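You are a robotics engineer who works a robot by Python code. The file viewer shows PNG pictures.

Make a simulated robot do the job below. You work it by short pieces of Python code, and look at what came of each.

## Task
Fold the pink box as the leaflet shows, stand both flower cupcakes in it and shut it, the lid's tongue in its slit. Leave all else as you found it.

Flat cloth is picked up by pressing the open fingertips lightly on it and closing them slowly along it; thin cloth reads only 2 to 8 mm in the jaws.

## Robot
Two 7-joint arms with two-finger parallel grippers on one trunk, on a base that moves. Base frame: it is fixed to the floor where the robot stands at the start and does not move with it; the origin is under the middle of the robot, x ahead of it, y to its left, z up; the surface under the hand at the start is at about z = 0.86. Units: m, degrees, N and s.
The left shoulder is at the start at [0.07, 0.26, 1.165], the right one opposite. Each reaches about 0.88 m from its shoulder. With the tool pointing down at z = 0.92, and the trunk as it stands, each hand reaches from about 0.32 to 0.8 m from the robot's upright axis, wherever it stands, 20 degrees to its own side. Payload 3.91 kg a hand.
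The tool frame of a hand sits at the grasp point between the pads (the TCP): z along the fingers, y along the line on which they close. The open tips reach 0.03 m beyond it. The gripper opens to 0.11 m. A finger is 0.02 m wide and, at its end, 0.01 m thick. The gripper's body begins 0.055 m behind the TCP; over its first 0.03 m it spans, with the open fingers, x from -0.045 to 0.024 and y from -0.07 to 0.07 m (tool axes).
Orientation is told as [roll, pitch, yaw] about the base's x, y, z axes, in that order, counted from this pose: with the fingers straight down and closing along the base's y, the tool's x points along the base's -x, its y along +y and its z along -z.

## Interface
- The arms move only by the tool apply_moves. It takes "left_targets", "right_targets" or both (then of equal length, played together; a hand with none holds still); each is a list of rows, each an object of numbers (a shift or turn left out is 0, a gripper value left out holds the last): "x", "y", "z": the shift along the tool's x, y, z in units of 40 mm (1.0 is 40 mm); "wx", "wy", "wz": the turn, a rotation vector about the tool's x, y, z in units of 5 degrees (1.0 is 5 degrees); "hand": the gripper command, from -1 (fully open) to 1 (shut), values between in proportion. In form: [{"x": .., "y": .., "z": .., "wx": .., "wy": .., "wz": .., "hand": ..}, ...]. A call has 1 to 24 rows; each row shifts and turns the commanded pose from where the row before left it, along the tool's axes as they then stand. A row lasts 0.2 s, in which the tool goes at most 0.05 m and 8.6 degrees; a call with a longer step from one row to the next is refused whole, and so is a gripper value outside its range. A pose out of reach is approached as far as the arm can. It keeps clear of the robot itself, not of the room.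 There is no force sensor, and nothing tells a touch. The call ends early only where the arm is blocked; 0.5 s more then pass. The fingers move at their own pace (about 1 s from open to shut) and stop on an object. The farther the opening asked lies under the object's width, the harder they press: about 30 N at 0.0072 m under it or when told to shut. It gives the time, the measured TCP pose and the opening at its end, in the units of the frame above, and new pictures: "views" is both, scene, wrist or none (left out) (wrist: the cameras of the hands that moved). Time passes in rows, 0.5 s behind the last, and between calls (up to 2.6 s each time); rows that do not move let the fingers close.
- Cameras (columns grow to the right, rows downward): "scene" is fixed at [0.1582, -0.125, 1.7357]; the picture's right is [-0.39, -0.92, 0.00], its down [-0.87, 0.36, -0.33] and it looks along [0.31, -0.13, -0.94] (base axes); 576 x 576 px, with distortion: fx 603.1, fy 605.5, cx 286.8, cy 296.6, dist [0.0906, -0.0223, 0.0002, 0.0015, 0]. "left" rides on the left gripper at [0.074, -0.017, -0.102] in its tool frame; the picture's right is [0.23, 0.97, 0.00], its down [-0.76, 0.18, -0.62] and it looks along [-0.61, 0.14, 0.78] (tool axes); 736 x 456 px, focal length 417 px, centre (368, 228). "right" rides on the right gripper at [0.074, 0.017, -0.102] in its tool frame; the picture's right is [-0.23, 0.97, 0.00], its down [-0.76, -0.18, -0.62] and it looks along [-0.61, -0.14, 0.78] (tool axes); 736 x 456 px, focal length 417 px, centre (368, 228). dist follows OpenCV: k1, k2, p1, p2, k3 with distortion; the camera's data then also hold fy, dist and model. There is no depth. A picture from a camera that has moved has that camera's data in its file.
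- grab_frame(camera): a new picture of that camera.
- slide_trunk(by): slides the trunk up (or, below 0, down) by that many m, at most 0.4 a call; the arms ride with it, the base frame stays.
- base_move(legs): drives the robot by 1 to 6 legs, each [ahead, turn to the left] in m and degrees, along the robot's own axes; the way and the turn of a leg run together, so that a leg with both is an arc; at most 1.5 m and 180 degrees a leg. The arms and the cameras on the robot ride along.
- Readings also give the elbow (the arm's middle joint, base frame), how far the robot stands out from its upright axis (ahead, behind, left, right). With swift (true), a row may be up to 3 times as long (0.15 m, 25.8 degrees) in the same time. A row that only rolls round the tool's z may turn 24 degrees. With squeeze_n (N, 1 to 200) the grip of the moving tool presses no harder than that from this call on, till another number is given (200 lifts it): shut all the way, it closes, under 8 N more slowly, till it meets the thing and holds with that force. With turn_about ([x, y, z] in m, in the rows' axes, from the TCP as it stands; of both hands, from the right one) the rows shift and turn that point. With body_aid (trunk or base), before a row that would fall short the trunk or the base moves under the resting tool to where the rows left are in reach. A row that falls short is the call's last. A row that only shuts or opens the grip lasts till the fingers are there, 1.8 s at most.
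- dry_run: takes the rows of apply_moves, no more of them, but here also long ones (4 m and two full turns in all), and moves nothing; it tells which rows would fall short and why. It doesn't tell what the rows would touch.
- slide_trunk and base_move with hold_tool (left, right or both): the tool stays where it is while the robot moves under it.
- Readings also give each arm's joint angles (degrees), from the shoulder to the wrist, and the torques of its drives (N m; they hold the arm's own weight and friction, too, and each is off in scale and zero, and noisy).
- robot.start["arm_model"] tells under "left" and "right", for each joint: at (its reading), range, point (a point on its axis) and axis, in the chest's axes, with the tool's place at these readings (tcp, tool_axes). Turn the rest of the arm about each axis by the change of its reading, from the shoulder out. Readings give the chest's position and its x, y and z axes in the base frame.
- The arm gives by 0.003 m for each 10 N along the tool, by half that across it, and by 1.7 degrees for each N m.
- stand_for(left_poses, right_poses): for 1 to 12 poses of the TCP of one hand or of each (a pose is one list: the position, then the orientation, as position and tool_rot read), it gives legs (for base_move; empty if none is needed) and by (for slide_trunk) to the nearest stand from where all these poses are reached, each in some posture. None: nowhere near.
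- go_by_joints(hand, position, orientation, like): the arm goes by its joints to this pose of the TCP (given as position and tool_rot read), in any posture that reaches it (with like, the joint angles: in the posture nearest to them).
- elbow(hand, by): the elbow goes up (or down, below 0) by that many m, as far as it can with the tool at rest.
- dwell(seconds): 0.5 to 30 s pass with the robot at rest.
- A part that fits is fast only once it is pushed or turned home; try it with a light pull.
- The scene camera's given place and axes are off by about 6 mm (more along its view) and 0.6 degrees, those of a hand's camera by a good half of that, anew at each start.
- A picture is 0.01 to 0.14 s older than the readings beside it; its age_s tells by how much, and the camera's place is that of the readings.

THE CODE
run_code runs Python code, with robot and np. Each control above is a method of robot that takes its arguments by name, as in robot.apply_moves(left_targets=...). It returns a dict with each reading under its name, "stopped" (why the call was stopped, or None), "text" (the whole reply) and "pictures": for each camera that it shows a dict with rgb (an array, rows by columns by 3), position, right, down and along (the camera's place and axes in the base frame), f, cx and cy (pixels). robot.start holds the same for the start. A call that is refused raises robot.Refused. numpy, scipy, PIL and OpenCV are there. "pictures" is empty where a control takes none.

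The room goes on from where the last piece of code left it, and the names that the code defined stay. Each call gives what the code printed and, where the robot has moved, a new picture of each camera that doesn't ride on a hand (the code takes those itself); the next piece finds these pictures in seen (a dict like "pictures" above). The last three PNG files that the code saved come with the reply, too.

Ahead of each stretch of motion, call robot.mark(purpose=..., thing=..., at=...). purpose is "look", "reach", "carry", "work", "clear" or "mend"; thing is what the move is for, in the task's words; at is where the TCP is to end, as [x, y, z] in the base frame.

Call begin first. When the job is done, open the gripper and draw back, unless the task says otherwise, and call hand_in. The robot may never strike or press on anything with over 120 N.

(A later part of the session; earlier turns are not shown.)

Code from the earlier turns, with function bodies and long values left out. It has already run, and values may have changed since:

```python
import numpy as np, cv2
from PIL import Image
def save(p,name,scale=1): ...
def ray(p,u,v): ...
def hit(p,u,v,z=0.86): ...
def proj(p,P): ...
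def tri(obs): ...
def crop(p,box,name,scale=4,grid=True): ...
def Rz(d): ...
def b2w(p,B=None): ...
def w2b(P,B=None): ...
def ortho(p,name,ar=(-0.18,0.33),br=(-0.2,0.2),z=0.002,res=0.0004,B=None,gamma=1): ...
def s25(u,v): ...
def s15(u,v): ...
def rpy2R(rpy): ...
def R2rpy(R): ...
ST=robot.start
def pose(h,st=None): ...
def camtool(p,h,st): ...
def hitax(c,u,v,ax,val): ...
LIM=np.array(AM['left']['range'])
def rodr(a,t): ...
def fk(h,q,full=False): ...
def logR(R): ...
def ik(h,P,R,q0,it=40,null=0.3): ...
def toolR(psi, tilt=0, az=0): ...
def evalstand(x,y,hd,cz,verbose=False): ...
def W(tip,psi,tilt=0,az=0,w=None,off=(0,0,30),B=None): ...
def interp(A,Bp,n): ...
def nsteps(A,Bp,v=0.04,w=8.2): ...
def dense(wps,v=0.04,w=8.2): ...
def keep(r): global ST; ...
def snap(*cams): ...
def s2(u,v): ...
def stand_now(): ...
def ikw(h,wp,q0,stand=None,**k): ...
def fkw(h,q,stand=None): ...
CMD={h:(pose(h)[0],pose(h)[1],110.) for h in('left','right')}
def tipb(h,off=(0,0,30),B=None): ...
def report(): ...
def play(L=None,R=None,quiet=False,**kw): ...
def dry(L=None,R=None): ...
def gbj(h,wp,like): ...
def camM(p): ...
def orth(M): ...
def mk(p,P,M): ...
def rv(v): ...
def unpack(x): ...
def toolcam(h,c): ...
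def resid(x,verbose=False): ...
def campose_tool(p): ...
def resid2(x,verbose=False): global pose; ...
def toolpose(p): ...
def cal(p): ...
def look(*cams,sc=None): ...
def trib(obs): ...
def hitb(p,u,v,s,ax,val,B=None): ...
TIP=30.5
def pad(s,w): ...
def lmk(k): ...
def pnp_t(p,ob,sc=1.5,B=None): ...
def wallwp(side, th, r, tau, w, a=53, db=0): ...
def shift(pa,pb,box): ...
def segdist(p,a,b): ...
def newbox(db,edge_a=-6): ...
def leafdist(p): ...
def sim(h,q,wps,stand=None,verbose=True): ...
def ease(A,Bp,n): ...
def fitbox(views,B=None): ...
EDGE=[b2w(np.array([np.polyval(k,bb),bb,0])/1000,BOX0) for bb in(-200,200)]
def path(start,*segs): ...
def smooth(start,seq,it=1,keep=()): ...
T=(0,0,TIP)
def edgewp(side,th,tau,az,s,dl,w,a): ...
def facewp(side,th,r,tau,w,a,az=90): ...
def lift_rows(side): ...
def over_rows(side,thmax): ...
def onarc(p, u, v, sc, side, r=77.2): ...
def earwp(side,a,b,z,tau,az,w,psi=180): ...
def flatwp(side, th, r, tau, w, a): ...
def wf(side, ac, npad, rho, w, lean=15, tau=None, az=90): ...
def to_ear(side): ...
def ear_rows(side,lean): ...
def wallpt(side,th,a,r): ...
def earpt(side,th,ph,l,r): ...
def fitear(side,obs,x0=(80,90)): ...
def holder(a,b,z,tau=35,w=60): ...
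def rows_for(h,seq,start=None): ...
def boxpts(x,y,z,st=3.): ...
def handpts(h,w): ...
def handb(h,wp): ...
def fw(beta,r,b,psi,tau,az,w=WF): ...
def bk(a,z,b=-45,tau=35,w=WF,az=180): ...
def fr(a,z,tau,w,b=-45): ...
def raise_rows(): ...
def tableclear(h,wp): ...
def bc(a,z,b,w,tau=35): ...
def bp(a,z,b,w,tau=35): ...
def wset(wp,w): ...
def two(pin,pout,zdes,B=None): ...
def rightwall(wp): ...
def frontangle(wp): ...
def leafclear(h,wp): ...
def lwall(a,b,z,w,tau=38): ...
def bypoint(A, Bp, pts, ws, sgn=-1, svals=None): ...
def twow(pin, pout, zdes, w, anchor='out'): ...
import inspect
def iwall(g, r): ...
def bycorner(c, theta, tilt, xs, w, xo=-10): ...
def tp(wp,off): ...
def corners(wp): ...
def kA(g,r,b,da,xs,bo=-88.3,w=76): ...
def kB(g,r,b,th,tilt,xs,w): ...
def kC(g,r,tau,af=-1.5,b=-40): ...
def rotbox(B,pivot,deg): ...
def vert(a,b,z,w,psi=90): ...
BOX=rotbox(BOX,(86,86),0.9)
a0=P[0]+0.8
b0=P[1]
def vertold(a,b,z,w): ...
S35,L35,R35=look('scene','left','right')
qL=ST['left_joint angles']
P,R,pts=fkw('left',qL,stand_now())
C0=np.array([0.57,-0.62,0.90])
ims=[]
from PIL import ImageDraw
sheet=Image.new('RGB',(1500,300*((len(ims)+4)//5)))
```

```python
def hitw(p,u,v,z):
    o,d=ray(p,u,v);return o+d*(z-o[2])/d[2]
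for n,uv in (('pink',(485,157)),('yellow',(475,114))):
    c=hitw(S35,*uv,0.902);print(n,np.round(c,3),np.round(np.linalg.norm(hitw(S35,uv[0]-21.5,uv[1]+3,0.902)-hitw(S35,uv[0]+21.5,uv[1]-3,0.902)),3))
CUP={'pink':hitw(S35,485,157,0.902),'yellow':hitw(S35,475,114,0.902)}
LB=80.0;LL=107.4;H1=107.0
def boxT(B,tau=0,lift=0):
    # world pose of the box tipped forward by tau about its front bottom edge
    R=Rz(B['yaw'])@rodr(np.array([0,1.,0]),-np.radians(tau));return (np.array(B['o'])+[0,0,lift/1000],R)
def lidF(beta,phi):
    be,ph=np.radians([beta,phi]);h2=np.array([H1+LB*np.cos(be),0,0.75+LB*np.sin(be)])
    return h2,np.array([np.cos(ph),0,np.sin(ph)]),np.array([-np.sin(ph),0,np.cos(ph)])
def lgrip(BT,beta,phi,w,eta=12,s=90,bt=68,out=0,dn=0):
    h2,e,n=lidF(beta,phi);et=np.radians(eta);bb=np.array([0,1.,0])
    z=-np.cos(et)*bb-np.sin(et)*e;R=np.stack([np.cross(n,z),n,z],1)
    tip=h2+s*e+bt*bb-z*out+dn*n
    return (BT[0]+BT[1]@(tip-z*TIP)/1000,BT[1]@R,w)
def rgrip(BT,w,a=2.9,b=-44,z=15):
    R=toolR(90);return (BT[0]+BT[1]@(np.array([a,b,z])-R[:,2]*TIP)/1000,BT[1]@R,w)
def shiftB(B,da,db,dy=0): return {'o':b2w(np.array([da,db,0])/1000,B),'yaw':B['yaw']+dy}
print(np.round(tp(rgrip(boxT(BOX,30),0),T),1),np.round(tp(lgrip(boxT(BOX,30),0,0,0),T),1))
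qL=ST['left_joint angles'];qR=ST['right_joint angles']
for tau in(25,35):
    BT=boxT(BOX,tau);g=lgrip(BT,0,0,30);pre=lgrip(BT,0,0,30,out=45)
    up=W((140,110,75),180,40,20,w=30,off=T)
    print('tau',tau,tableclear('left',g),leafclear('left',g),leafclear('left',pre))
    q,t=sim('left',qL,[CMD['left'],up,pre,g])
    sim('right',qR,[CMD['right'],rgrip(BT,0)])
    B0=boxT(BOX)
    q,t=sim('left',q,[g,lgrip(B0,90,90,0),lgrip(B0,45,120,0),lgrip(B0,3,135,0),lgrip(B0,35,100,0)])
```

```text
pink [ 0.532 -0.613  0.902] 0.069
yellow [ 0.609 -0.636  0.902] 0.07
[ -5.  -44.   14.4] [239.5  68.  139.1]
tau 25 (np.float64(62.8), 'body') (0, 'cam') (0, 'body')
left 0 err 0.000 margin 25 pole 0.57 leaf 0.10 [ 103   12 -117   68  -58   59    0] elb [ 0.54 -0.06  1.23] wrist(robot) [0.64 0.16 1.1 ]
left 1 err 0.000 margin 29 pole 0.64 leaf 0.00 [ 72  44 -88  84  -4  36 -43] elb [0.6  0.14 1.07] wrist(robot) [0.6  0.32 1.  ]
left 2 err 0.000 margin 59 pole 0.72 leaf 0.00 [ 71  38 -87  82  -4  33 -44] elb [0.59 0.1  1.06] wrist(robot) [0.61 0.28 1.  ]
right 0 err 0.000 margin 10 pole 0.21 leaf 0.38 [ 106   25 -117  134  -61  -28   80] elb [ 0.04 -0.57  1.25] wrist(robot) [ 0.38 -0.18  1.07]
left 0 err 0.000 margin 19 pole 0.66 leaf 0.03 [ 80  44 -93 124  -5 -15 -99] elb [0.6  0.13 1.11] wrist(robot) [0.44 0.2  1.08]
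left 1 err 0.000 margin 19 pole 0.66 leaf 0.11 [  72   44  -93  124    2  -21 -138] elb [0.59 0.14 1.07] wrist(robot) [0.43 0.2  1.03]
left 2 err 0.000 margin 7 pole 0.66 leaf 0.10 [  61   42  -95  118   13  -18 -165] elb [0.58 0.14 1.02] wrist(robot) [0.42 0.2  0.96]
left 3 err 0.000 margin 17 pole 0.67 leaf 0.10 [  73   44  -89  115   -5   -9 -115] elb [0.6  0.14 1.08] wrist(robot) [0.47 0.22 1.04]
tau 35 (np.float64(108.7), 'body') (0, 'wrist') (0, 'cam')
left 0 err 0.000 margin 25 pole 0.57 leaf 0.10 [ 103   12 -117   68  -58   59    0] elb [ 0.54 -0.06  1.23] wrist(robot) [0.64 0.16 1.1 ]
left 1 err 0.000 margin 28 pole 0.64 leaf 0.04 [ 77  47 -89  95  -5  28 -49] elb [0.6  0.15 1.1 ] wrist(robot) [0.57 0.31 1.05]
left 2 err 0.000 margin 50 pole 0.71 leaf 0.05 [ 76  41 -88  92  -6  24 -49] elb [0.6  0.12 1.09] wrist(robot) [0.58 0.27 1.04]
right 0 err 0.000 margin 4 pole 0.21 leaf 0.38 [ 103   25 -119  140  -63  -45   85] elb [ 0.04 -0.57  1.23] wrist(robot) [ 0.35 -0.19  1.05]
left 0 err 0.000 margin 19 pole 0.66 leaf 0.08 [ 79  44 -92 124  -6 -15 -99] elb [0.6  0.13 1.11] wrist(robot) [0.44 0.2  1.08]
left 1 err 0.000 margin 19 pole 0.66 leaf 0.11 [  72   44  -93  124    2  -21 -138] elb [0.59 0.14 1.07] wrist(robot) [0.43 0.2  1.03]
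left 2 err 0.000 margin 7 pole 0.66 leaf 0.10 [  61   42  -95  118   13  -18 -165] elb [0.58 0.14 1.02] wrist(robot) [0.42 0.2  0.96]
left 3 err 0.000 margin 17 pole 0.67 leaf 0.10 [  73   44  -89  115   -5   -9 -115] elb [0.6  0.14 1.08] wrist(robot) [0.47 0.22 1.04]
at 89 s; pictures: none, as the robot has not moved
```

```python
B0=boxT(BOX)
def lhook(BT,beta,r,w,kap,eta,bt=66,gap=0,phi=None):
    # left hand astride the card's left edge; -y pad lies under/behind the card and meets it at r from the back crease
    phi=beta if phi is None else phi
    h2,e,n=lidF(beta,phi);X=h2+(r-LB)*e+np.array([0,86.6,0])-(0.75+gap)*n
    et,k=np.radians([eta,kap]);bb=np.array([0,1.,0]);z0=-np.cos(et)*bb-np.sin(et)*e
    z=z0*np.cos(k)-n*np.sin(k);y=n*np.cos(k)+z0*np.sin(k);R=np.stack([np.cross(y,z),y,z],1)
    tip=X+z*(86.6-bt)/(-z[1])+y*w/2
    return (BT[0]+BT[1]@(tip-z*TIP)/1000,BT[1]@R,w)
def cardpts(BT,beta,phi,tongue=0):
    h2,e,n=lidF(beta,phi);h1=np.array([H1,0,0.75]);t=np.radians(phi+tongue);et=np.array([np.cos(t),0,np.sin(t)]);d={}
    g=lambda A,Bv,hb:np.array([A+(Bv-A)*s+[0,b,0] for s in np.linspace(0,1,int(np.linalg.norm(Bv-A)/2)+2) for b in np.linspace(-hb,hb,int(hb)+1)])
    d['back']=g(h1,h2,86.6);d['lid']=g(h2,h2+LL*e,86.6);d['tongue']=g(h2+LL*e,h2+LL*e+22*et,28)
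    d['walls']=np.array([[a,s*86.5,z] for s in(-1,1) for a in np.linspace(1,106,53) for z in np.linspace(1,77,39)]+[[a,b,z] for a in(0,5) for b in np.linspace(-86,86,87) for z in np.linspace(1,79,40)])
    return {k:BT[0]+v@BT[1].T/1000 for k,v in d.items()}
from scipy.spatial import cKDTree
def clearance(h,wp,obst):
    out={}
    for k,v in handpts(h,wp[2]).items():
        X=wp[0]+v/1000@wp[1].T
        for n,O in obst.items():
            dd=cKDTree(O).query(X)[0].min()*1000
            if dd<15: out[k+'/'+n]=round(float(dd),1)
    return out
BT=boxT(BOX,12)
hk0=lhook(BT,0,82,40,28,-22,gap=8,bt=104);hk1=lhook(BT,0,82,40,28,-22,gap=8)
def showL(wp,BT,beta,phi): print(np.round(tp(wp,T)),'tbl',tableclear('left',wp),'leaf',leafclear('left',wp),clearance('left',wp,cardpts(BT,beta,phi)))
out=(hk1[0]-hk1[1][:,2]*0.045,hk1[1],40)
showL(out,BT,0,0);showL(hk1,BT,0,0)
hk=[(boxT(BOX,11),12,90,40,25,-14,12),(boxT(BOX,6),32,105,34,18,5,36),(B0,52,122,26,8,25,60),(B0,62,135,16,0,36,76)]
HK=[lhook(b,be,r,w,k,e,phi=ph) for b,be,r,w,k,e,ph in hk]
for wp,x in zip(HK,hk): showL(wp,x[0],x[1],x[6])
G=lambda be,ph,w=0,**k:lgrip(B0,be,ph,w,eta=38,s=42,bt=66,**k)
for be,ph in((62,78),(90,90),(50,105),(12,122),(2,137),(35,100)): showL(G(be,ph,1.5),B0,be,ph)
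up=W((140,112,62),180,40,50,w=36,off=T)
q,t=sim('left',qL,[CMD['left'],up,out,hk1]+HK+[G(62,78),G(90,90),G(50,105),G(12,122),G(2,137),G(35,100)])
```

```text
[178.  94.  57.] tbl (np.float64(29.7), 'f-') leaf (52, 'cam') {'f-/back': 12.5}
[197.  57.  40.] tbl (np.float64(12.1), 'f-') leaf (34, 'cam') {'f+/lid': 14.8, 'f-/back': 5.7, 'f-/lid': 7.4}
[191.  58.  66.] tbl (np.float64(32.1), 'body') leaf (46, 'cam') {'f-/back': 0.5, 'f-/lid': 0.5}
[180.  61.  83.] tbl (np.float64(51.3), 'body') leaf (58, 'body') {'f-/back': 14.7, 'f-/lid': 0.5}
[164.  64.  96.] tbl (np.float64(78.9), 'f-') leaf (69, 'body') {'f-/lid': 0.4}
[147.  66. 112.] tbl (np.float64(100.5), 'f-') leaf (94, 'body') {'f-/lid': 0.8}
[153.  66. 112.] tbl (np.float64(103.1), 'f-') leaf (92, 'body') {'f+/lid': 0.8, 'f-/lid': 0.8}
[107.  66. 123.] tbl (np.float64(114.9), 'f+') leaf (147, 'body') {'f+/lid': 0.8, 'f-/lid': 0.8}
[148.  66. 103.] tbl (np.float64(93.0), 'f+') leaf (119, 'body') {'f+/lid': 0.8, 'f-/lid': 0.8}
[163.  66.  53.] tbl (np.float64(42.2), 'f+') leaf (100, 'body') {'f+/lid': 0.8, 'f-/lid': 0.8}
[156.  66.  32.] tbl (np.float64(12.8), 'body') leaf (101, 'box') {'f+/lid': 0.8, 'f-/lid': 0.8}
[165.  66.  88.] tbl (np.float64(78.9), 'f+') leaf (92, 'body') {'f+/lid': 0.8, 'f-/lid': 0.8}
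left 0 err 0.000 margin 25 pole 0.58 leaf 0.12 [  95   29 -102   92  -48   30    6] elb [0.59 0.03 1.19] wrist(robot) [0.57 0.2  1.09]
left 1 err 0.000 margin 21 pole 0.66 leaf 0.11 [ 68  41 -92 122  -4 -45 -23] elb [0.59 0.13 1.05] wrist(robot) [0.42 0.19 1.  ]
left 2 err 0.000 margin 26 pole 0.63 leaf 0.10 [ 66  36 -91 113  -4 -42 -24] elb [0.58 0.09 1.03] wrist(robot) [0.45 0.16 0.98]
left 3 err 0.000 margin 29 pole 0.64 leaf 0.10 [ 66  38 -91 115   1 -35 -40] elb [0.58 0.11 1.04] wrist(robot) [0.45 0.18 0.99]
left 4 err 0.000 margin 29 pole 0.65 leaf 0.10 [ 71  42 -92 111  -4 -15 -59] elb [0.59 0.12 1.06] wrist(robot) [0.48 0.21 1.  ]
left 5 err 0.000 margin 33 pole 0.67 leaf 0.11 [ 81  40 -94 107 -19   1 -71] elb [0.6  0.11 1.12] wrist(robot) [0.51 0.22 1.05]
left 6 err 0.000 margin 36 pole 0.65 leaf 0.13 [ 90  37 -95 108 -31   4 -78] elb [0.6  0.08 1.16] wrist(robot) [0.52 0.2  1.1 ]
left 7 err 0.000 margin 37 pole 0.65 leaf 0.15 [ 91  36 -95 107 -33   4 -78] elb [0.6  0.08 1.17] wrist(robot) [0.52 0.19 1.1 ]
left 8 err 0.000 margin 23 pole 0.63 leaf 0.16 [ 93  35 -95 120 -36 -14 -77] elb [0.6  0.07 1.18] wrist(robot) [0.45 0.16 1.12]
left 9 err 0.000 margin 24 pole 0.63 leaf 0.15 [ 90  35 -96 119 -34 -24 -93] elb [0.6  0.07 1.16] wrist(robot) [0.46 0.17 1.09]
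left 10 err 0.000 margin 24 pole 0.63 leaf 0.12 [  80   35  -97  119  -22  -41 -119] elb [0.59 0.07 1.1 ] wrist(robot) [0.44 0.16 1.03]
left 11 err 0.000 margin 18 pole 0.63 leaf 0.11 [  69   34 -100  120    2  -53 -154] elb [0.58 0.08 1.04] wrist(robot) [0.41 0.14 0.98]
left 12 err 0.000 margin 23 pole 0.63 leaf 0.11 [ 85  36 -90 113 -36 -18 -95] elb [0.6  0.08 1.14] wrist(robot) [0.48 0.18 1.08]
at 89 s; pictures: none, as the robot has not moved
```

```python
Bn=fitbox([(S35,2,{(294.4,-86.6,1.5):(892,380),(-0.3,86.6,0.8):(729,750)}),(R35,1.5,{(0,-86.4,1.0):(513,31),(0,-86.4,77.6):(491,169),(2.2,-86.5,77.2):(460,171),(107.5,-86.6,1.0):(80,147)})])
print(hitb(R35,80,147,1.5,2,1.0),hitb(R35,513,31,1.5,2,1.0),hitb(R35,491,169,1.5,2,77.6))
```

```text
shift in old frame [ 0.2 -0.7  0. ] dyaw 0.38 rms 2.96 {'o': array([ 0.268 , -0.3759,  0.8589]), 'yaw': np.float64(-18.2595023139285)} [-0.1  0.  -0.   0.5 -0.4 -2.6]
[110.3 -85.9   1. ] [  0.6 -85.7   1. ] [ -0.7 -85.6  77.6]
at 89 s; pictures: none, as the robot has not moved
```

```python
B0=boxT(BOX);BT=boxT(BOX,12)
rg=lambda tau,w=0:rgrip(boxT(BOX,tau),w,a=3.3,b=-43,z=15)
hk1=lhook(BT,0,68,40,28,-20,gap=7);out=(hk1[0]-hk1[1][:,2]*0.04,hk1[1],40)
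l1=lwall(88,86.8,4,14);l2=lwall(108,87,26,20);l3=W((132,96,52),180,36,25,w=30,off=T)
seqL=[CMD['left'],l1,l2]+interp(l2,l3,2)+interp(l3,out,nsteps(l3,out,0.04,8.3))+interp(out,hk1,3)
n=len(seqL);taus=[0]*(n-9)+[1.5,4.5,8,10.7,12,12,12,12,12]
seqR=[rg(t) for t in taus];seqR[0]=rg(0,10)
print(n)
for wp,t in zip(seqL,taus): showL(wp,boxT(BOX,t),0,0)
dry(seqL,seqR)
```

```text
17
[83. 86.  4.] tbl (np.float64(-2.6), 'f+') leaf (53, 'cam') {'f+/back': 10.7, 'f+/walls': 0.7, 'f-/back': 10.7, 'f-/walls': 0.7, 'body/walls': 13.8, 'box/walls': 14.4}
[81. 87. 10.] tbl (np.float64(3.4), 'f+') leaf (54, 'cam') {'f+/walls': 6.7, 'f-/walls': 7.3}
[101.  87.  32.] tbl (np.float64(25.4), 'f+') leaf (54, 'cam') {'f+/walls': 9.5, 'f-/walls': 10.5}
[116.  91.  42.] tbl (np.float64(33.3), 'f-') leaf (38, 'cam') {'f+/walls': 7.5}
[132.  96.  52.] tbl (np.float64(41.2), 'f-') leaf (20, 'cam') {}
[136.  94.  50.] tbl (np.float64(38.1), 'f-') leaf (20, 'cam') {}
[139.  93.  49.] tbl (np.float64(35.4), 'f-') leaf (25, 'cam') {}
[143.  91.  48.] tbl (np.float64(33.3), 'f-') leaf (30, 'cam') {}
[147.  90.  48.] tbl (np.float64(31.6), 'f-') leaf (36, 'cam') {}
[151.  90.  48.] tbl (np.float64(30.5), 'f-') leaf (41, 'cam') {}
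[155.  89.  49.] tbl (np.float64(29.8), 'f-') leaf (45, 'cam') {}
[159.  89.  50.] tbl (np.float64(28.0), 'f-') leaf (50, 'cam') {'f-/back': 12.8}
[163.  90.  52.] tbl (np.float64(26.7), 'f-') leaf (54, 'cam') {'f-/back': 10.3}
[166.  90.  53.] tbl (np.float64(26.1), 'f-') leaf (57, 'cam') {'f-/back': 9.2}
[171.  79.  48.] tbl (np.float64(20.8), 'f-') leaf (52, 'cam') {'f-/back': 5.1, 'f-/lid': 9.0}
[177.  68.  43.] tbl (np.float64(15.5), 'f-') leaf (47, 'cam') {'f-/back': 5.1, 'f-/lid': 8.9}
[182.  57.  38.] tbl (np.float64(10.2), 'f-') leaf (42, 'cam') {'f-/back': 5.1, 'f-/lid': 8.9}
every row is in reach
at 89 s; pictures: scene
```

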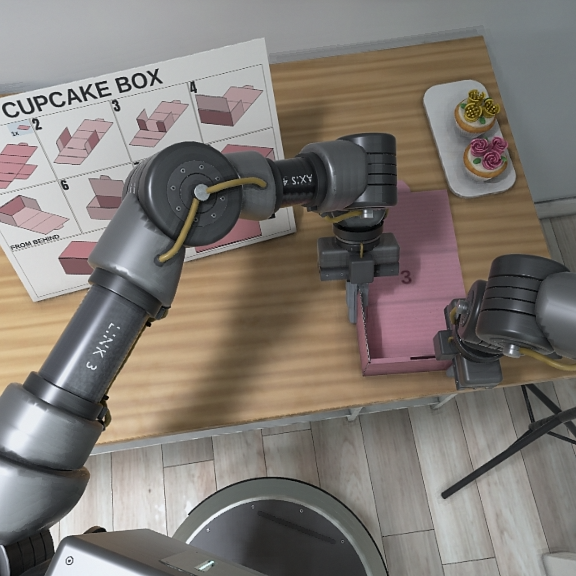

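```python
l1=lwall(88,86.8,4,14,37);l2=lwall(108,87,24,22,30);l3=W((133,92,44),180,18,35,w=32,off=T)
out=(hk1[0]-hk1[1][:,2]*0.042,hk1[1],40)
seqL=[CMD['left'],l1,l2]+interp(l2,l3,2)+interp(l3,out,nsteps(l3,out,0.04,8.3))
n=len(seqL);taus=[0]*(n-5)+[1.5,4.5,8,10.7,12]
seqR=[rg(t) for t in taus];seqR[0]=rg(0,10)
for wp,t in zip(seqL,taus): showL(wp,boxT(BOX,t),0,0)
robot.mark(purpose='reach',thing='back wall of the pink box',at=[float(v) for v in hk1[0]])
play(seqL,seqR)
S36,L36,R36=look('scene','left','right')
```

```text
[83. 86.  4.] tbl (np.float64(-2.6), 'f+') leaf (53, 'cam') {'f+/back': 10.7, 'f+/walls': 0.7, 'f-/back': 10.7, 'f-/walls': 0.7, 'body/walls': 13.8, 'box/walls': 14.4}
[81. 87.  9.] tbl (np.float64(3.4), 'f+') leaf (55, 'cam') {'f+/walls': 6.7, 'f-/walls': 7.3}
[100.  87.  28.] tbl (np.float64(23.5), 'f+') leaf (63, 'cam') {'f+/walls': 10.5, 'f-/walls': 11.5}
[116.  90.  36.] tbl (np.float64(30.3), 'f-') leaf (60, 'cam') {'f+/walls': 10.3}
[133.  92.  44.] tbl (np.float64(37.4), 'f-') leaf (58, 'cam') {}
[137.  91.  44.] tbl (np.float64(34.9), 'f-') leaf (56, 'cam') {}
[141.  90.  44.] tbl (np.float64(32.9), 'f-') leaf (58, 'cam') {}
[145.  89.  44.] tbl (np.float64(31.4), 'f-') leaf (59, 'cam') {}
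[149.  89.  45.] tbl (np.float64(30.1), 'f-') leaf (60, 'cam') {}
[154.  89.  47.] tbl (np.float64(28.6), 'f-') leaf (61, 'cam') {}
[158.  90.  49.] tbl (np.float64(27.4), 'f-') leaf (61, 'cam') {}
[162.  91.  52.] tbl (np.float64(26.8), 'f-') leaf (60, 'cam') {'f-/back': 12.4}
[165.  92.  54.] tbl (np.float64(26.9), 'f-') leaf (58, 'cam') {'f-/back': 10.9}
Traceback (most recent call last):
  File "code75", line 8, in <module>
    play(seqL,seqR)
    ~~~~^^^^^^^^^^^
  File "code10", line 27, in play
    r=keep(robot.apply_moves(**args,**kw));CMD.update(end)
           ~~~~~~~~~~~~~~~~~^^^^^^^^^^^^^
Refused: row 4 steps farther than a row can; nothing moved
at 89 s; pictures: scene
```

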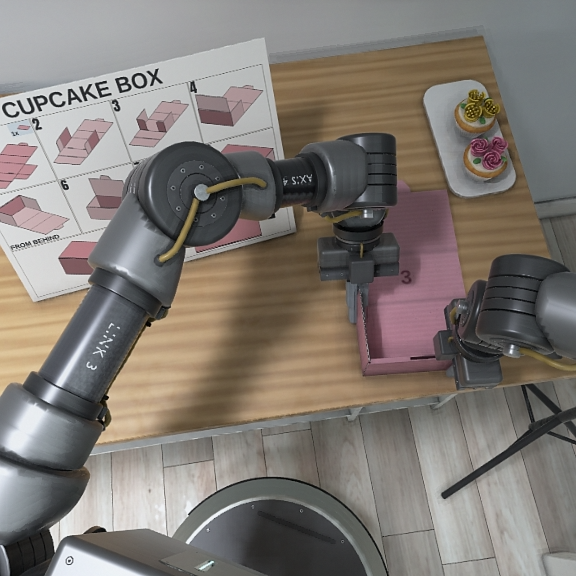

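```python
seqL=[CMD['left']]+dense([CMD['left'],l1,l2,l3,out],0.04,8.4)
n=len(seqL);taus=[0]*(n-5)+[1.5,4.5,8,10.7,12]
seqR=[rg(t) for t in taus];seqR[0]=rg(0,10);print(n)
play(seqL,seqR)
S36,L36,R36=look('scene','left','right')
```

```text
14
left tip [165.4  92.7  54.3] err [ 0.3  0.2 -0.1] [ 0.3 -0.   0.1] w 40.2 q [  76   40 -106  123    3  -44  -20] tq [17.4  1.   7.5  2.2  1.4  0.2 -0.1] elb [0.6  0.11 1.08]
right tip [  1.6 -43.1  14.6] err [ 1.6 -0.1 -1.2] [-0.  -0.  -0.3] w 6.8 q [ 109   21 -118  124  -60   -8   76] tq [28.4  0.2  6.2 -0.6  0.1 -0.2 -0.1] elb [ 0.06 -0.56  1.27]
clock 92.8 chest z 1.1633
at 93 s; pictures: scene, a.png, b.png, c.png
```

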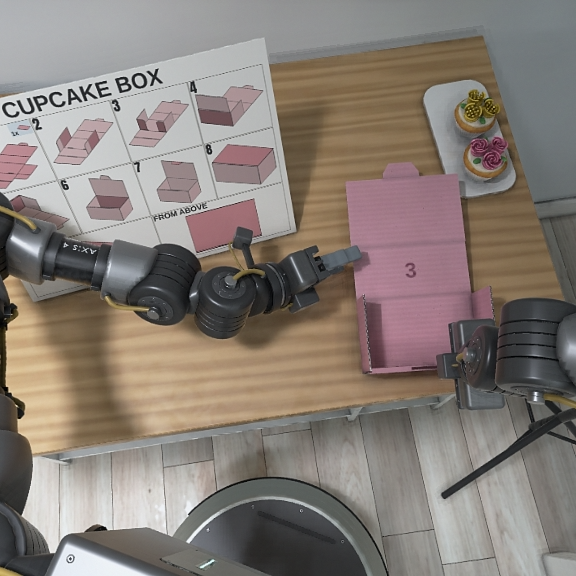

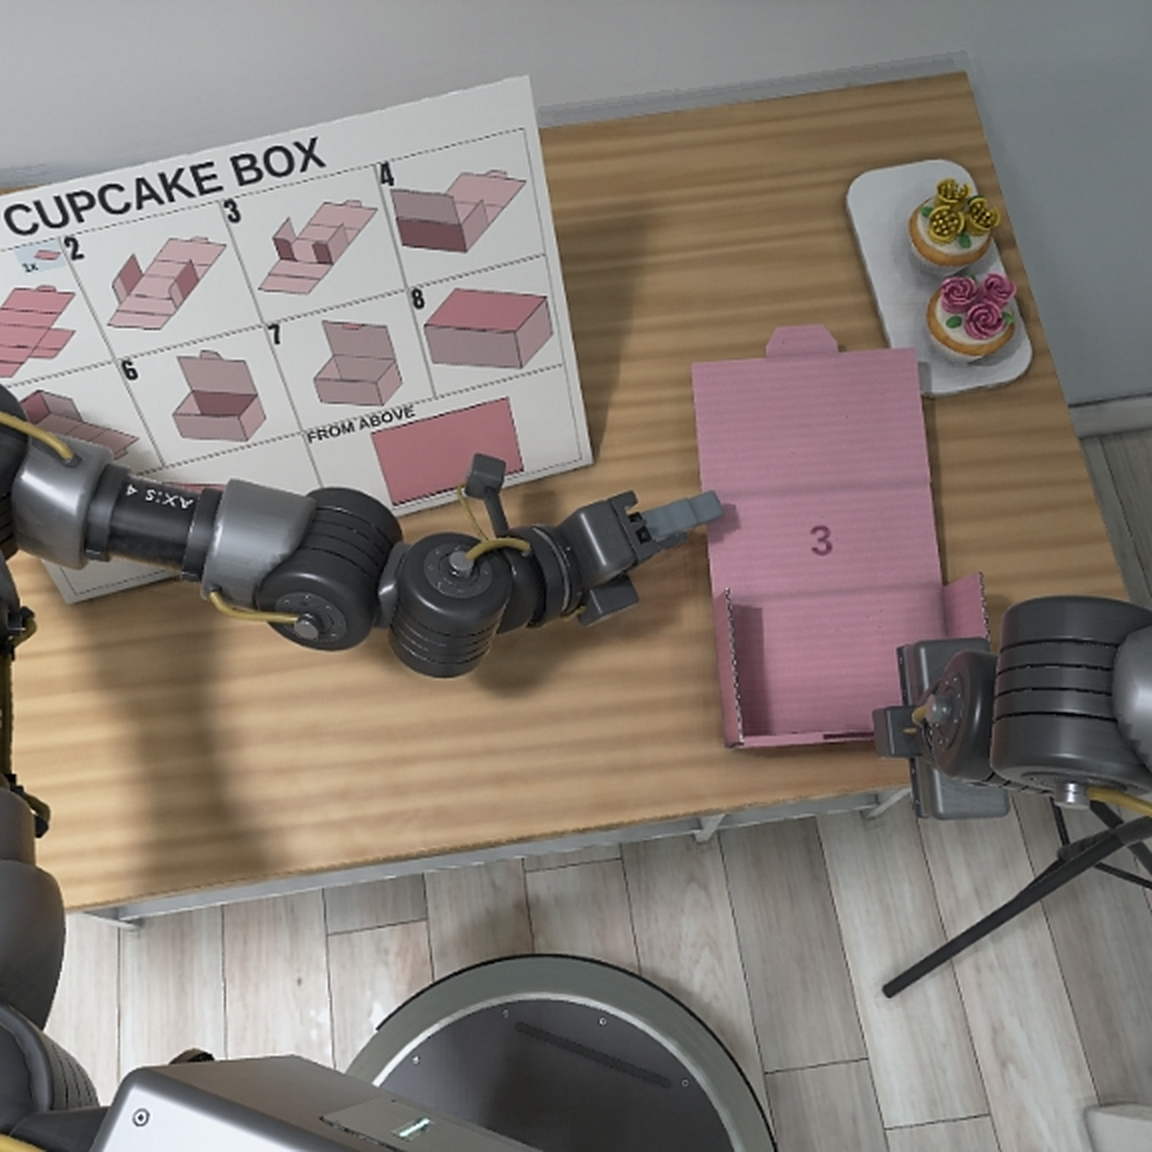

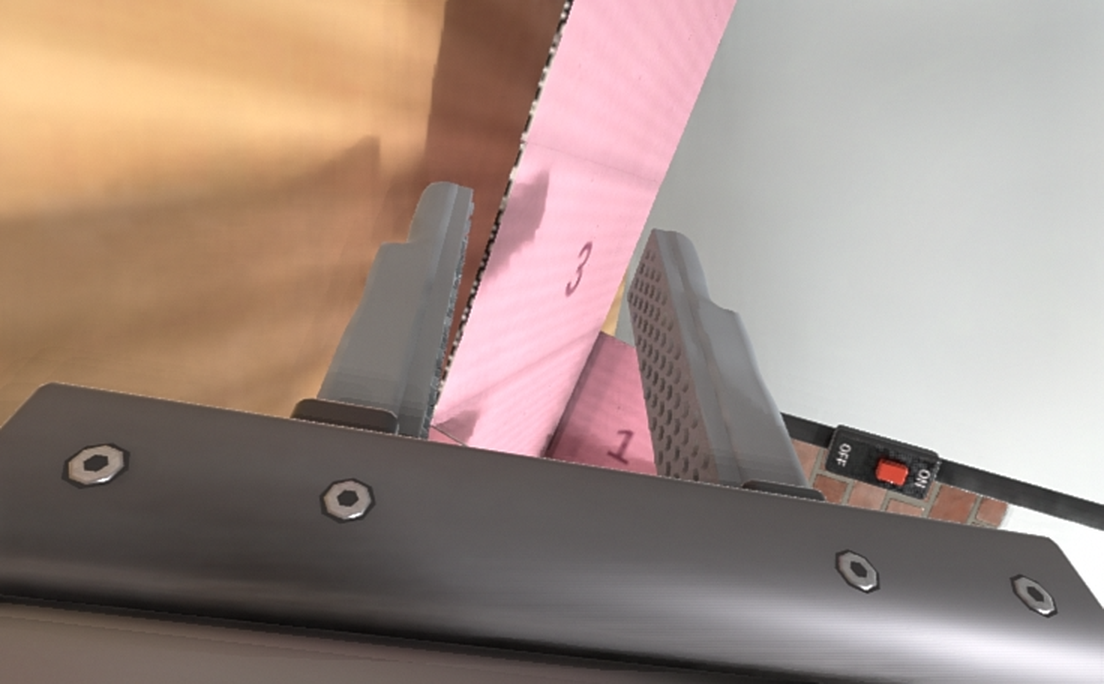

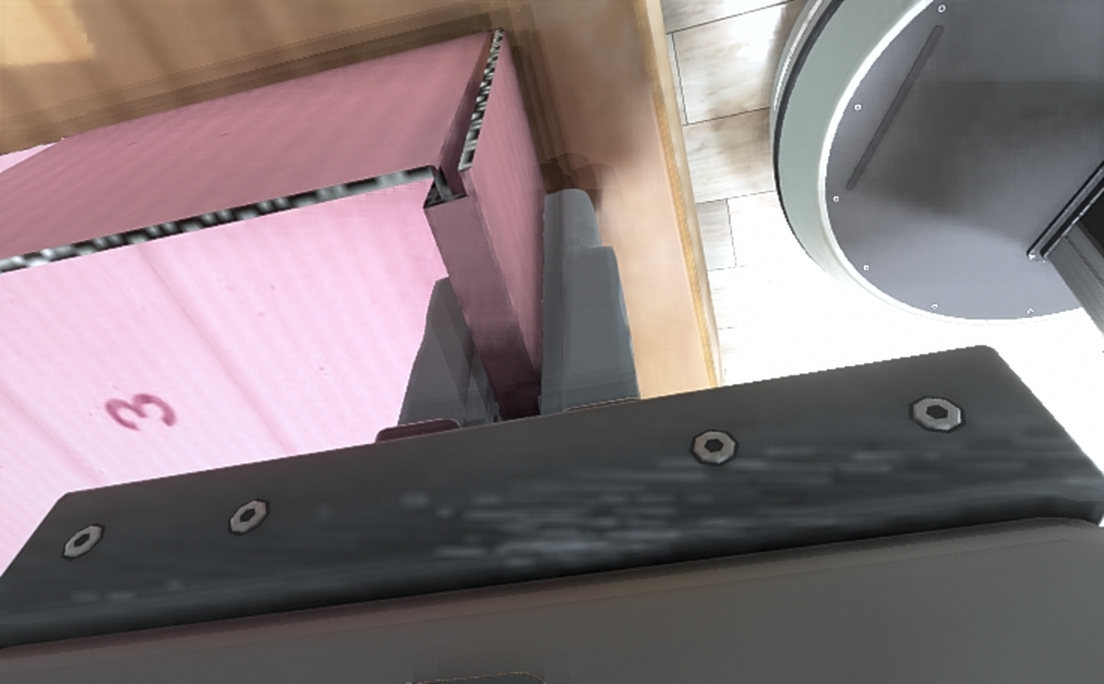

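```python
def inT(p,BT): return np.round((b2w(np.array(p)/1000)-BT[0])@BT[1]*1000,1)
for uv in [(568,3),(524,141),(487,260),(441,400),(433,425)]:
    p=hitb(L36,*uv,1.5,1,86.6);print(uv,p,inT(p,BT))
for uv in [(736,1),(664,178),(601,332)]:
    p=hitb(L36,*uv,1.5,1,-86.6);print(uv,p,inT(p,BT))
for uv in [(693,364),(916,349),(701,488),(932,476),(777,326),(824,324),(766,357),(840,353)]:
    o,d=ray(S36,(uv[0]+.5)/2-.5,(uv[1]+.5)/2-.5);o=(o-BT[0])@BT[1]*1000;d=d@BT[1];print(uv,np.round(o+d*(1.5-o[2])/d[2],1))
crop(S36,(70,130,300,240),'a.png',5)
```

```text
(568, 3) [219.   86.6  44.5] [223.5  86.6  -2. ]
(524, 141) [187.9  86.6  39.5] [192.   86.6  -0.4]
(487, 260) [157.7  86.6  34.9] [161.5  86.6   1.3]
(441, 400) [116.9  86.6  28.1] [120.2  86.6   3.2]
(433, 425) [108.9  86.6  26.8] [112.1  86.6   3.6]
(736, 1) [272.  -86.6  54.4] [277.4 -86.6  -3.3]
(664, 178) [190.3 -86.6  40.3] [194.5 -86.6  -0.1]
(601, 332) [106.5 -86.6  25.7] [109.5 -86.6   3. ]
(693, 364) [295.9  85.4   1.5]
(916, 349) [294.7 -86.4   1.5]
(701, 488) [198.5  87.2   1.5]
(932, 476) [194.9 -88.3   1.5]
(777, 326) [321.1  18.2   1.5]
(824, 324) [319.9 -18.1   1.5]
(766, 357) [297.2  28.8   1.5]
(840, 353) [296.1 -28.2   1.5]
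at 93 s; pictures: a.png
```

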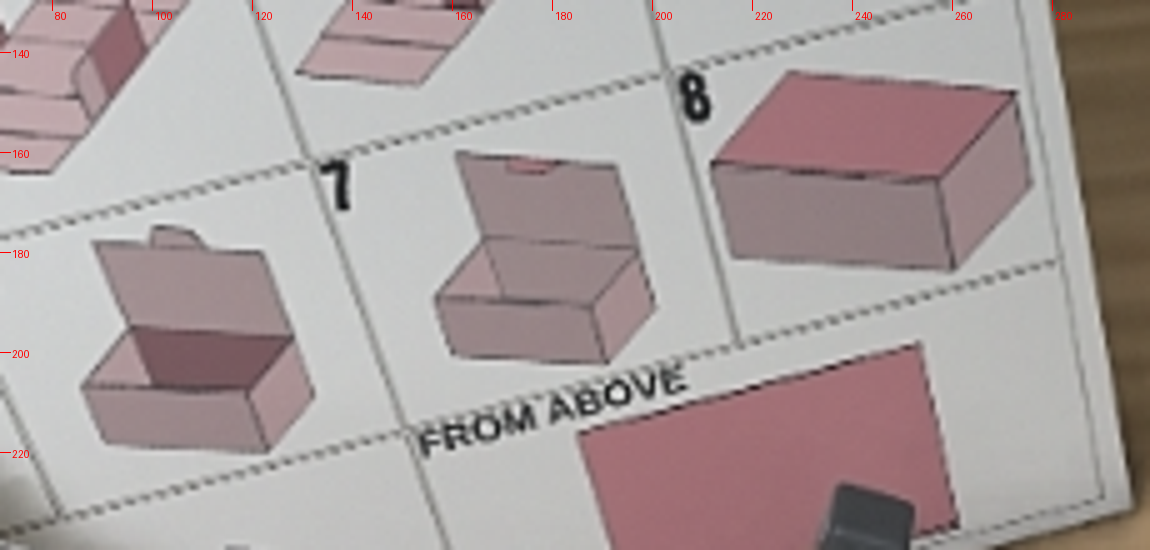

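```python
H1=109.0;LB=82.0;LL=105.5
hk1=lhook(BT,0,66,40,28,-20,gap=7.5)
hk=[(11,13,76,40,25,-13,13),(6,32,96,34,18,5,34),(0,52,116,26,8,25,58),(0,62,130,18,0,38,76)]
HK=[lhook(boxT(BOX,t),be,r,w,k,e,phi=ph) for t,be,r,w,k,e,ph in hk]
kL=[CMD['left'],hk1]+HK;kT=[12,12]+[x[0] for x in hk];seqL=[];taus=[]
for i in range(len(kL)-1):
    n=max(nsteps(kL[i],kL[i+1],0.016,7.5),2);seqL+=interp(kL[i],kL[i+1],n);taus+=list(np.linspace(kT[i],kT[i+1],n+1)[1:])
seqL=smooth(CMD['left'],seqL,1,keep=(1,2));seqR=[rg(t) for t in taus]
print(len(seqL),[leafclear('left',w)[0] for w in seqL],[tableclear('left',w)[0] for w in seqL])
robot.mark(purpose='work',thing='back wall of the pink box',at=[float(v) for v in HK[-1][0]])
play(seqL,seqR)
S37,L37,R37=look('scene','left','right')
```

```text
16 [52, 47, 41, 47, 52, 53, 54, 57, 59, 60, 62, 65, 67, 73, 82, 92] [np.float64(21.1), np.float64(15.4), np.float64(9.7), np.float64(20.8), np.float64(26.9), np.float64(31.4), np.float64(35.3), np.float64(39.8), np.float64(45.6), np.float64(53.2), np.float64(61.9), np.float64(67.8), np.float64(73.5), np.float64(80.2), np.float64(87.4), np.float64(94.6)]
left tip [148.2  66.7 106.1] err [ 0.9  0.3 -0.4] [-0.   0.   0.1] w 18.2 q [ 103   33 -118  107  -14    6  -71] tq [20.  -0.7  8.4 -1.   1.6  0.1 -0.2] elb [0.59 0.06 1.23]
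right tip [  3.2 -43.1  15.7] err [-0.2 -0.2  0.2] [ 0.2 -0.1  0.1] w 6.8 q [ 108   17 -118  113  -63    8   69] tq [29.4  1.   6.4 -1.3  0.1 -0.1 -0. ] elb [ 0.08 -0.54  1.27]
clock 96.9 chest z 1.1673
at 97 s; pictures: scene, a.png, b.png, c.png
```

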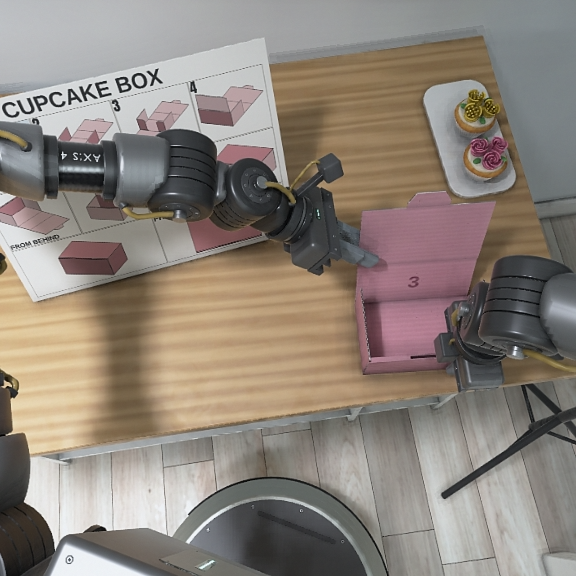

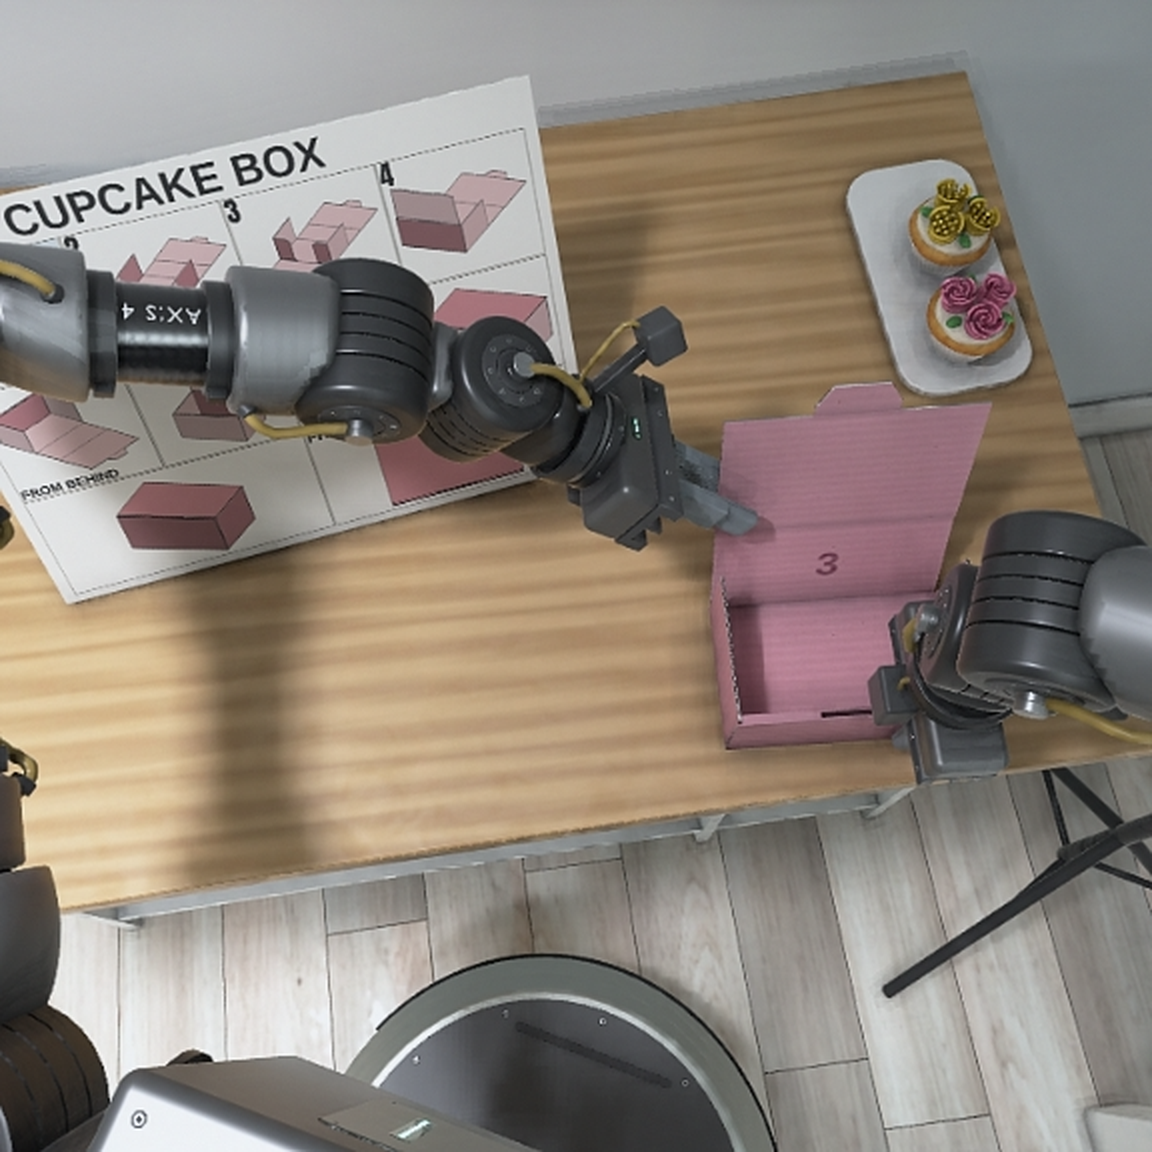

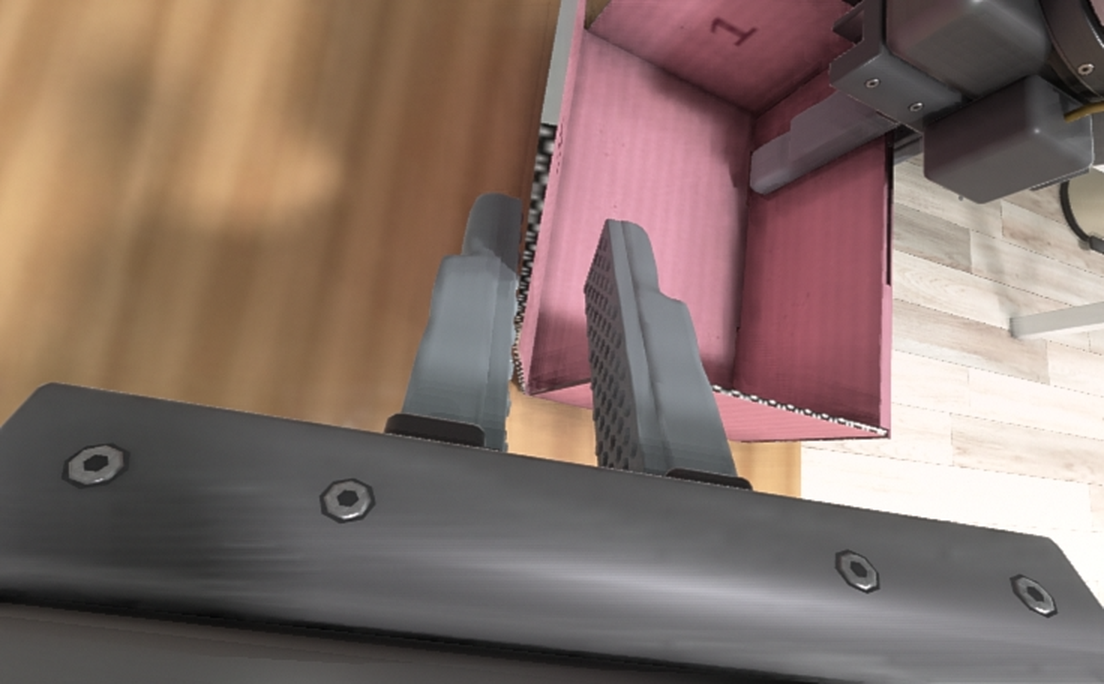

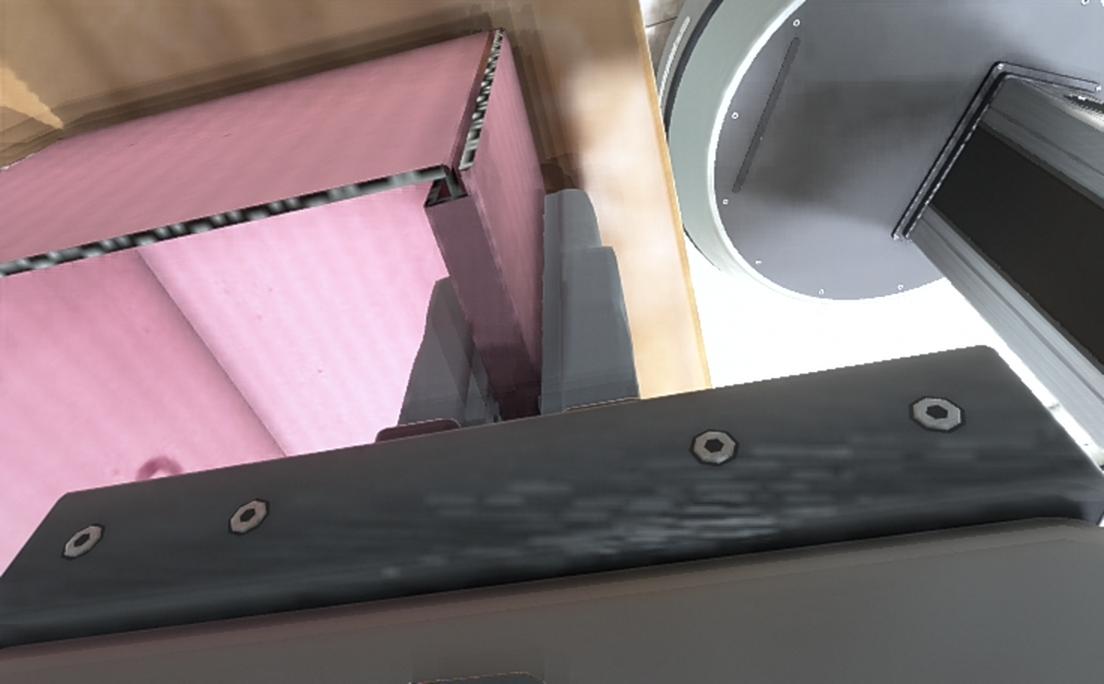

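```python
for uv in [(138,248),(287,456)]: print('h1 R',hitb(R37,*uv,1.5,2,1.5))
for uv in [(526,392),(518,365),(516,335),(521,300),(535,210),(549,125)]: print('L edge',uv,hitb(L37,*uv,1.5,1,86.6))
print('L far h1',hitb(L37,586,30,1.5,2,1.5),hitb(L37,532,392,1.5,2,1.5))
print('scene',hitb(S37,724,423,2,1,86.6),hitb(S37,991,403,2,1,-86.6),hitb(S37,833,385,2,1,19),hitb(S37,891,382,2,1,-19),hitb(S37,816,414,2,1,28.5),hitb(S37,904,407,2,1,-28.5))
crop(S37,(340,180,510,390),'a.png',6)
crop(L37,(310,0,430,290),'b.png',4)
```

```text
h1 R [112.6 -55.9   1.5]
h1 R [113.4  31.    1.5]
L edge (526, 392) [115.3  86.6  18.7]
L edge (518, 365) [135.7  86.6  61.9]
L edge (516, 335) [149.4  86.6  94.9]
L edge (521, 300) [159.   86.6 121.8]
L edge (535, 210) [172.5  86.6 160.3]
L edge (549, 125) [179.1  86.6 179.3]
L far h1 [107.  -89.7   1.5] [106.1  83.1   1.5]
scene [178.3  86.6 178.4] [178.4 -86.6 178.8] [187.2  19.  202.5] [188.7 -19.  198. ] [175.6  28.5 187.1] [176.6 -28.5 185.8]
at 97 s; pictures: a.png, b.png
```

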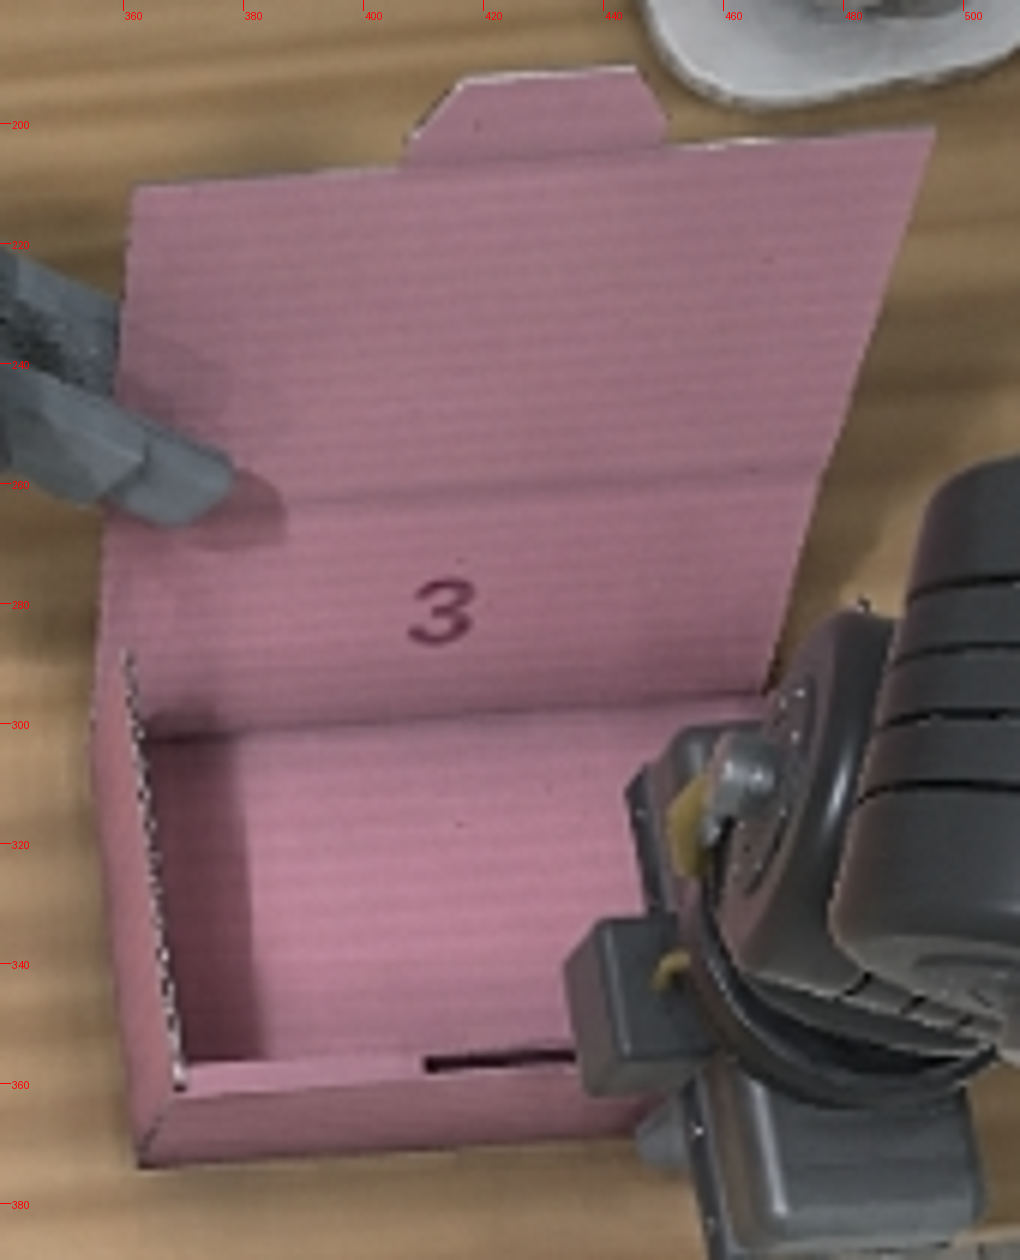

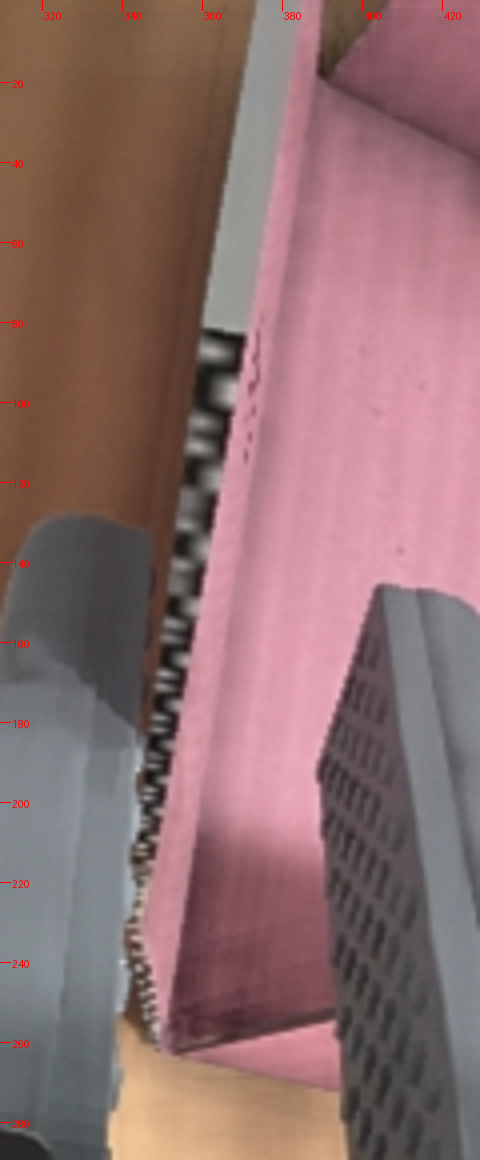

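```python
print('h2',hitb(S37,476.5,257,1,1,-86.6),'h1',hitb(S37,467,295,1,1,-86.6))
G=lambda be,ph,w=0,s=38,**k:lgrip(B0,be,ph,w,eta=38,s=s,bt=66,**k)
for be,ph,s in((68,76,32),(68,76,36)): print(np.round(tp(G(be,ph,0,s),T),1))
g0=G(68.5,76,0,34)
robot.mark(purpose='reach',thing='lid of the pink box',at=[float(v) for v in g0[0]])
play([(g0[0]*0.6+CMD['left'][0]*0.4,g0[1],9),g0],None)
S38,L38,R38=look('scene','left','right')
```

```text
h2 [144.  -86.6  76.1] h1 [110.8 -86.6   6.3]
[147.5  66.  107.8]
[148.4  66.  111.7]
left tip [146.8  65.5 109.3] err [-0.5 -0.9 -1. ] [ 0.1  0.1 -0. ] w 1.0 q [ 104   33 -118  108  -14    7  -71] tq [21.3 -0.6  8.3 -1.2  1.8 -0.  -0. ] elb [0.59 0.06 1.23]
right tip [  3.6 -43.   15.7] err [ 0.2 -0.1  0.2] [ 0.2 -0.3  0. ] w 6.8 q [ 108   17 -118  113  -63    8   69] tq [29.7  0.8  5.8 -1.  -0.1  0.1  0. ] elb [ 0.08 -0.54  1.27]
clock 98.0 chest z 1.1675
at 98 s; pictures: scene, a.png, b.png, c.png
```

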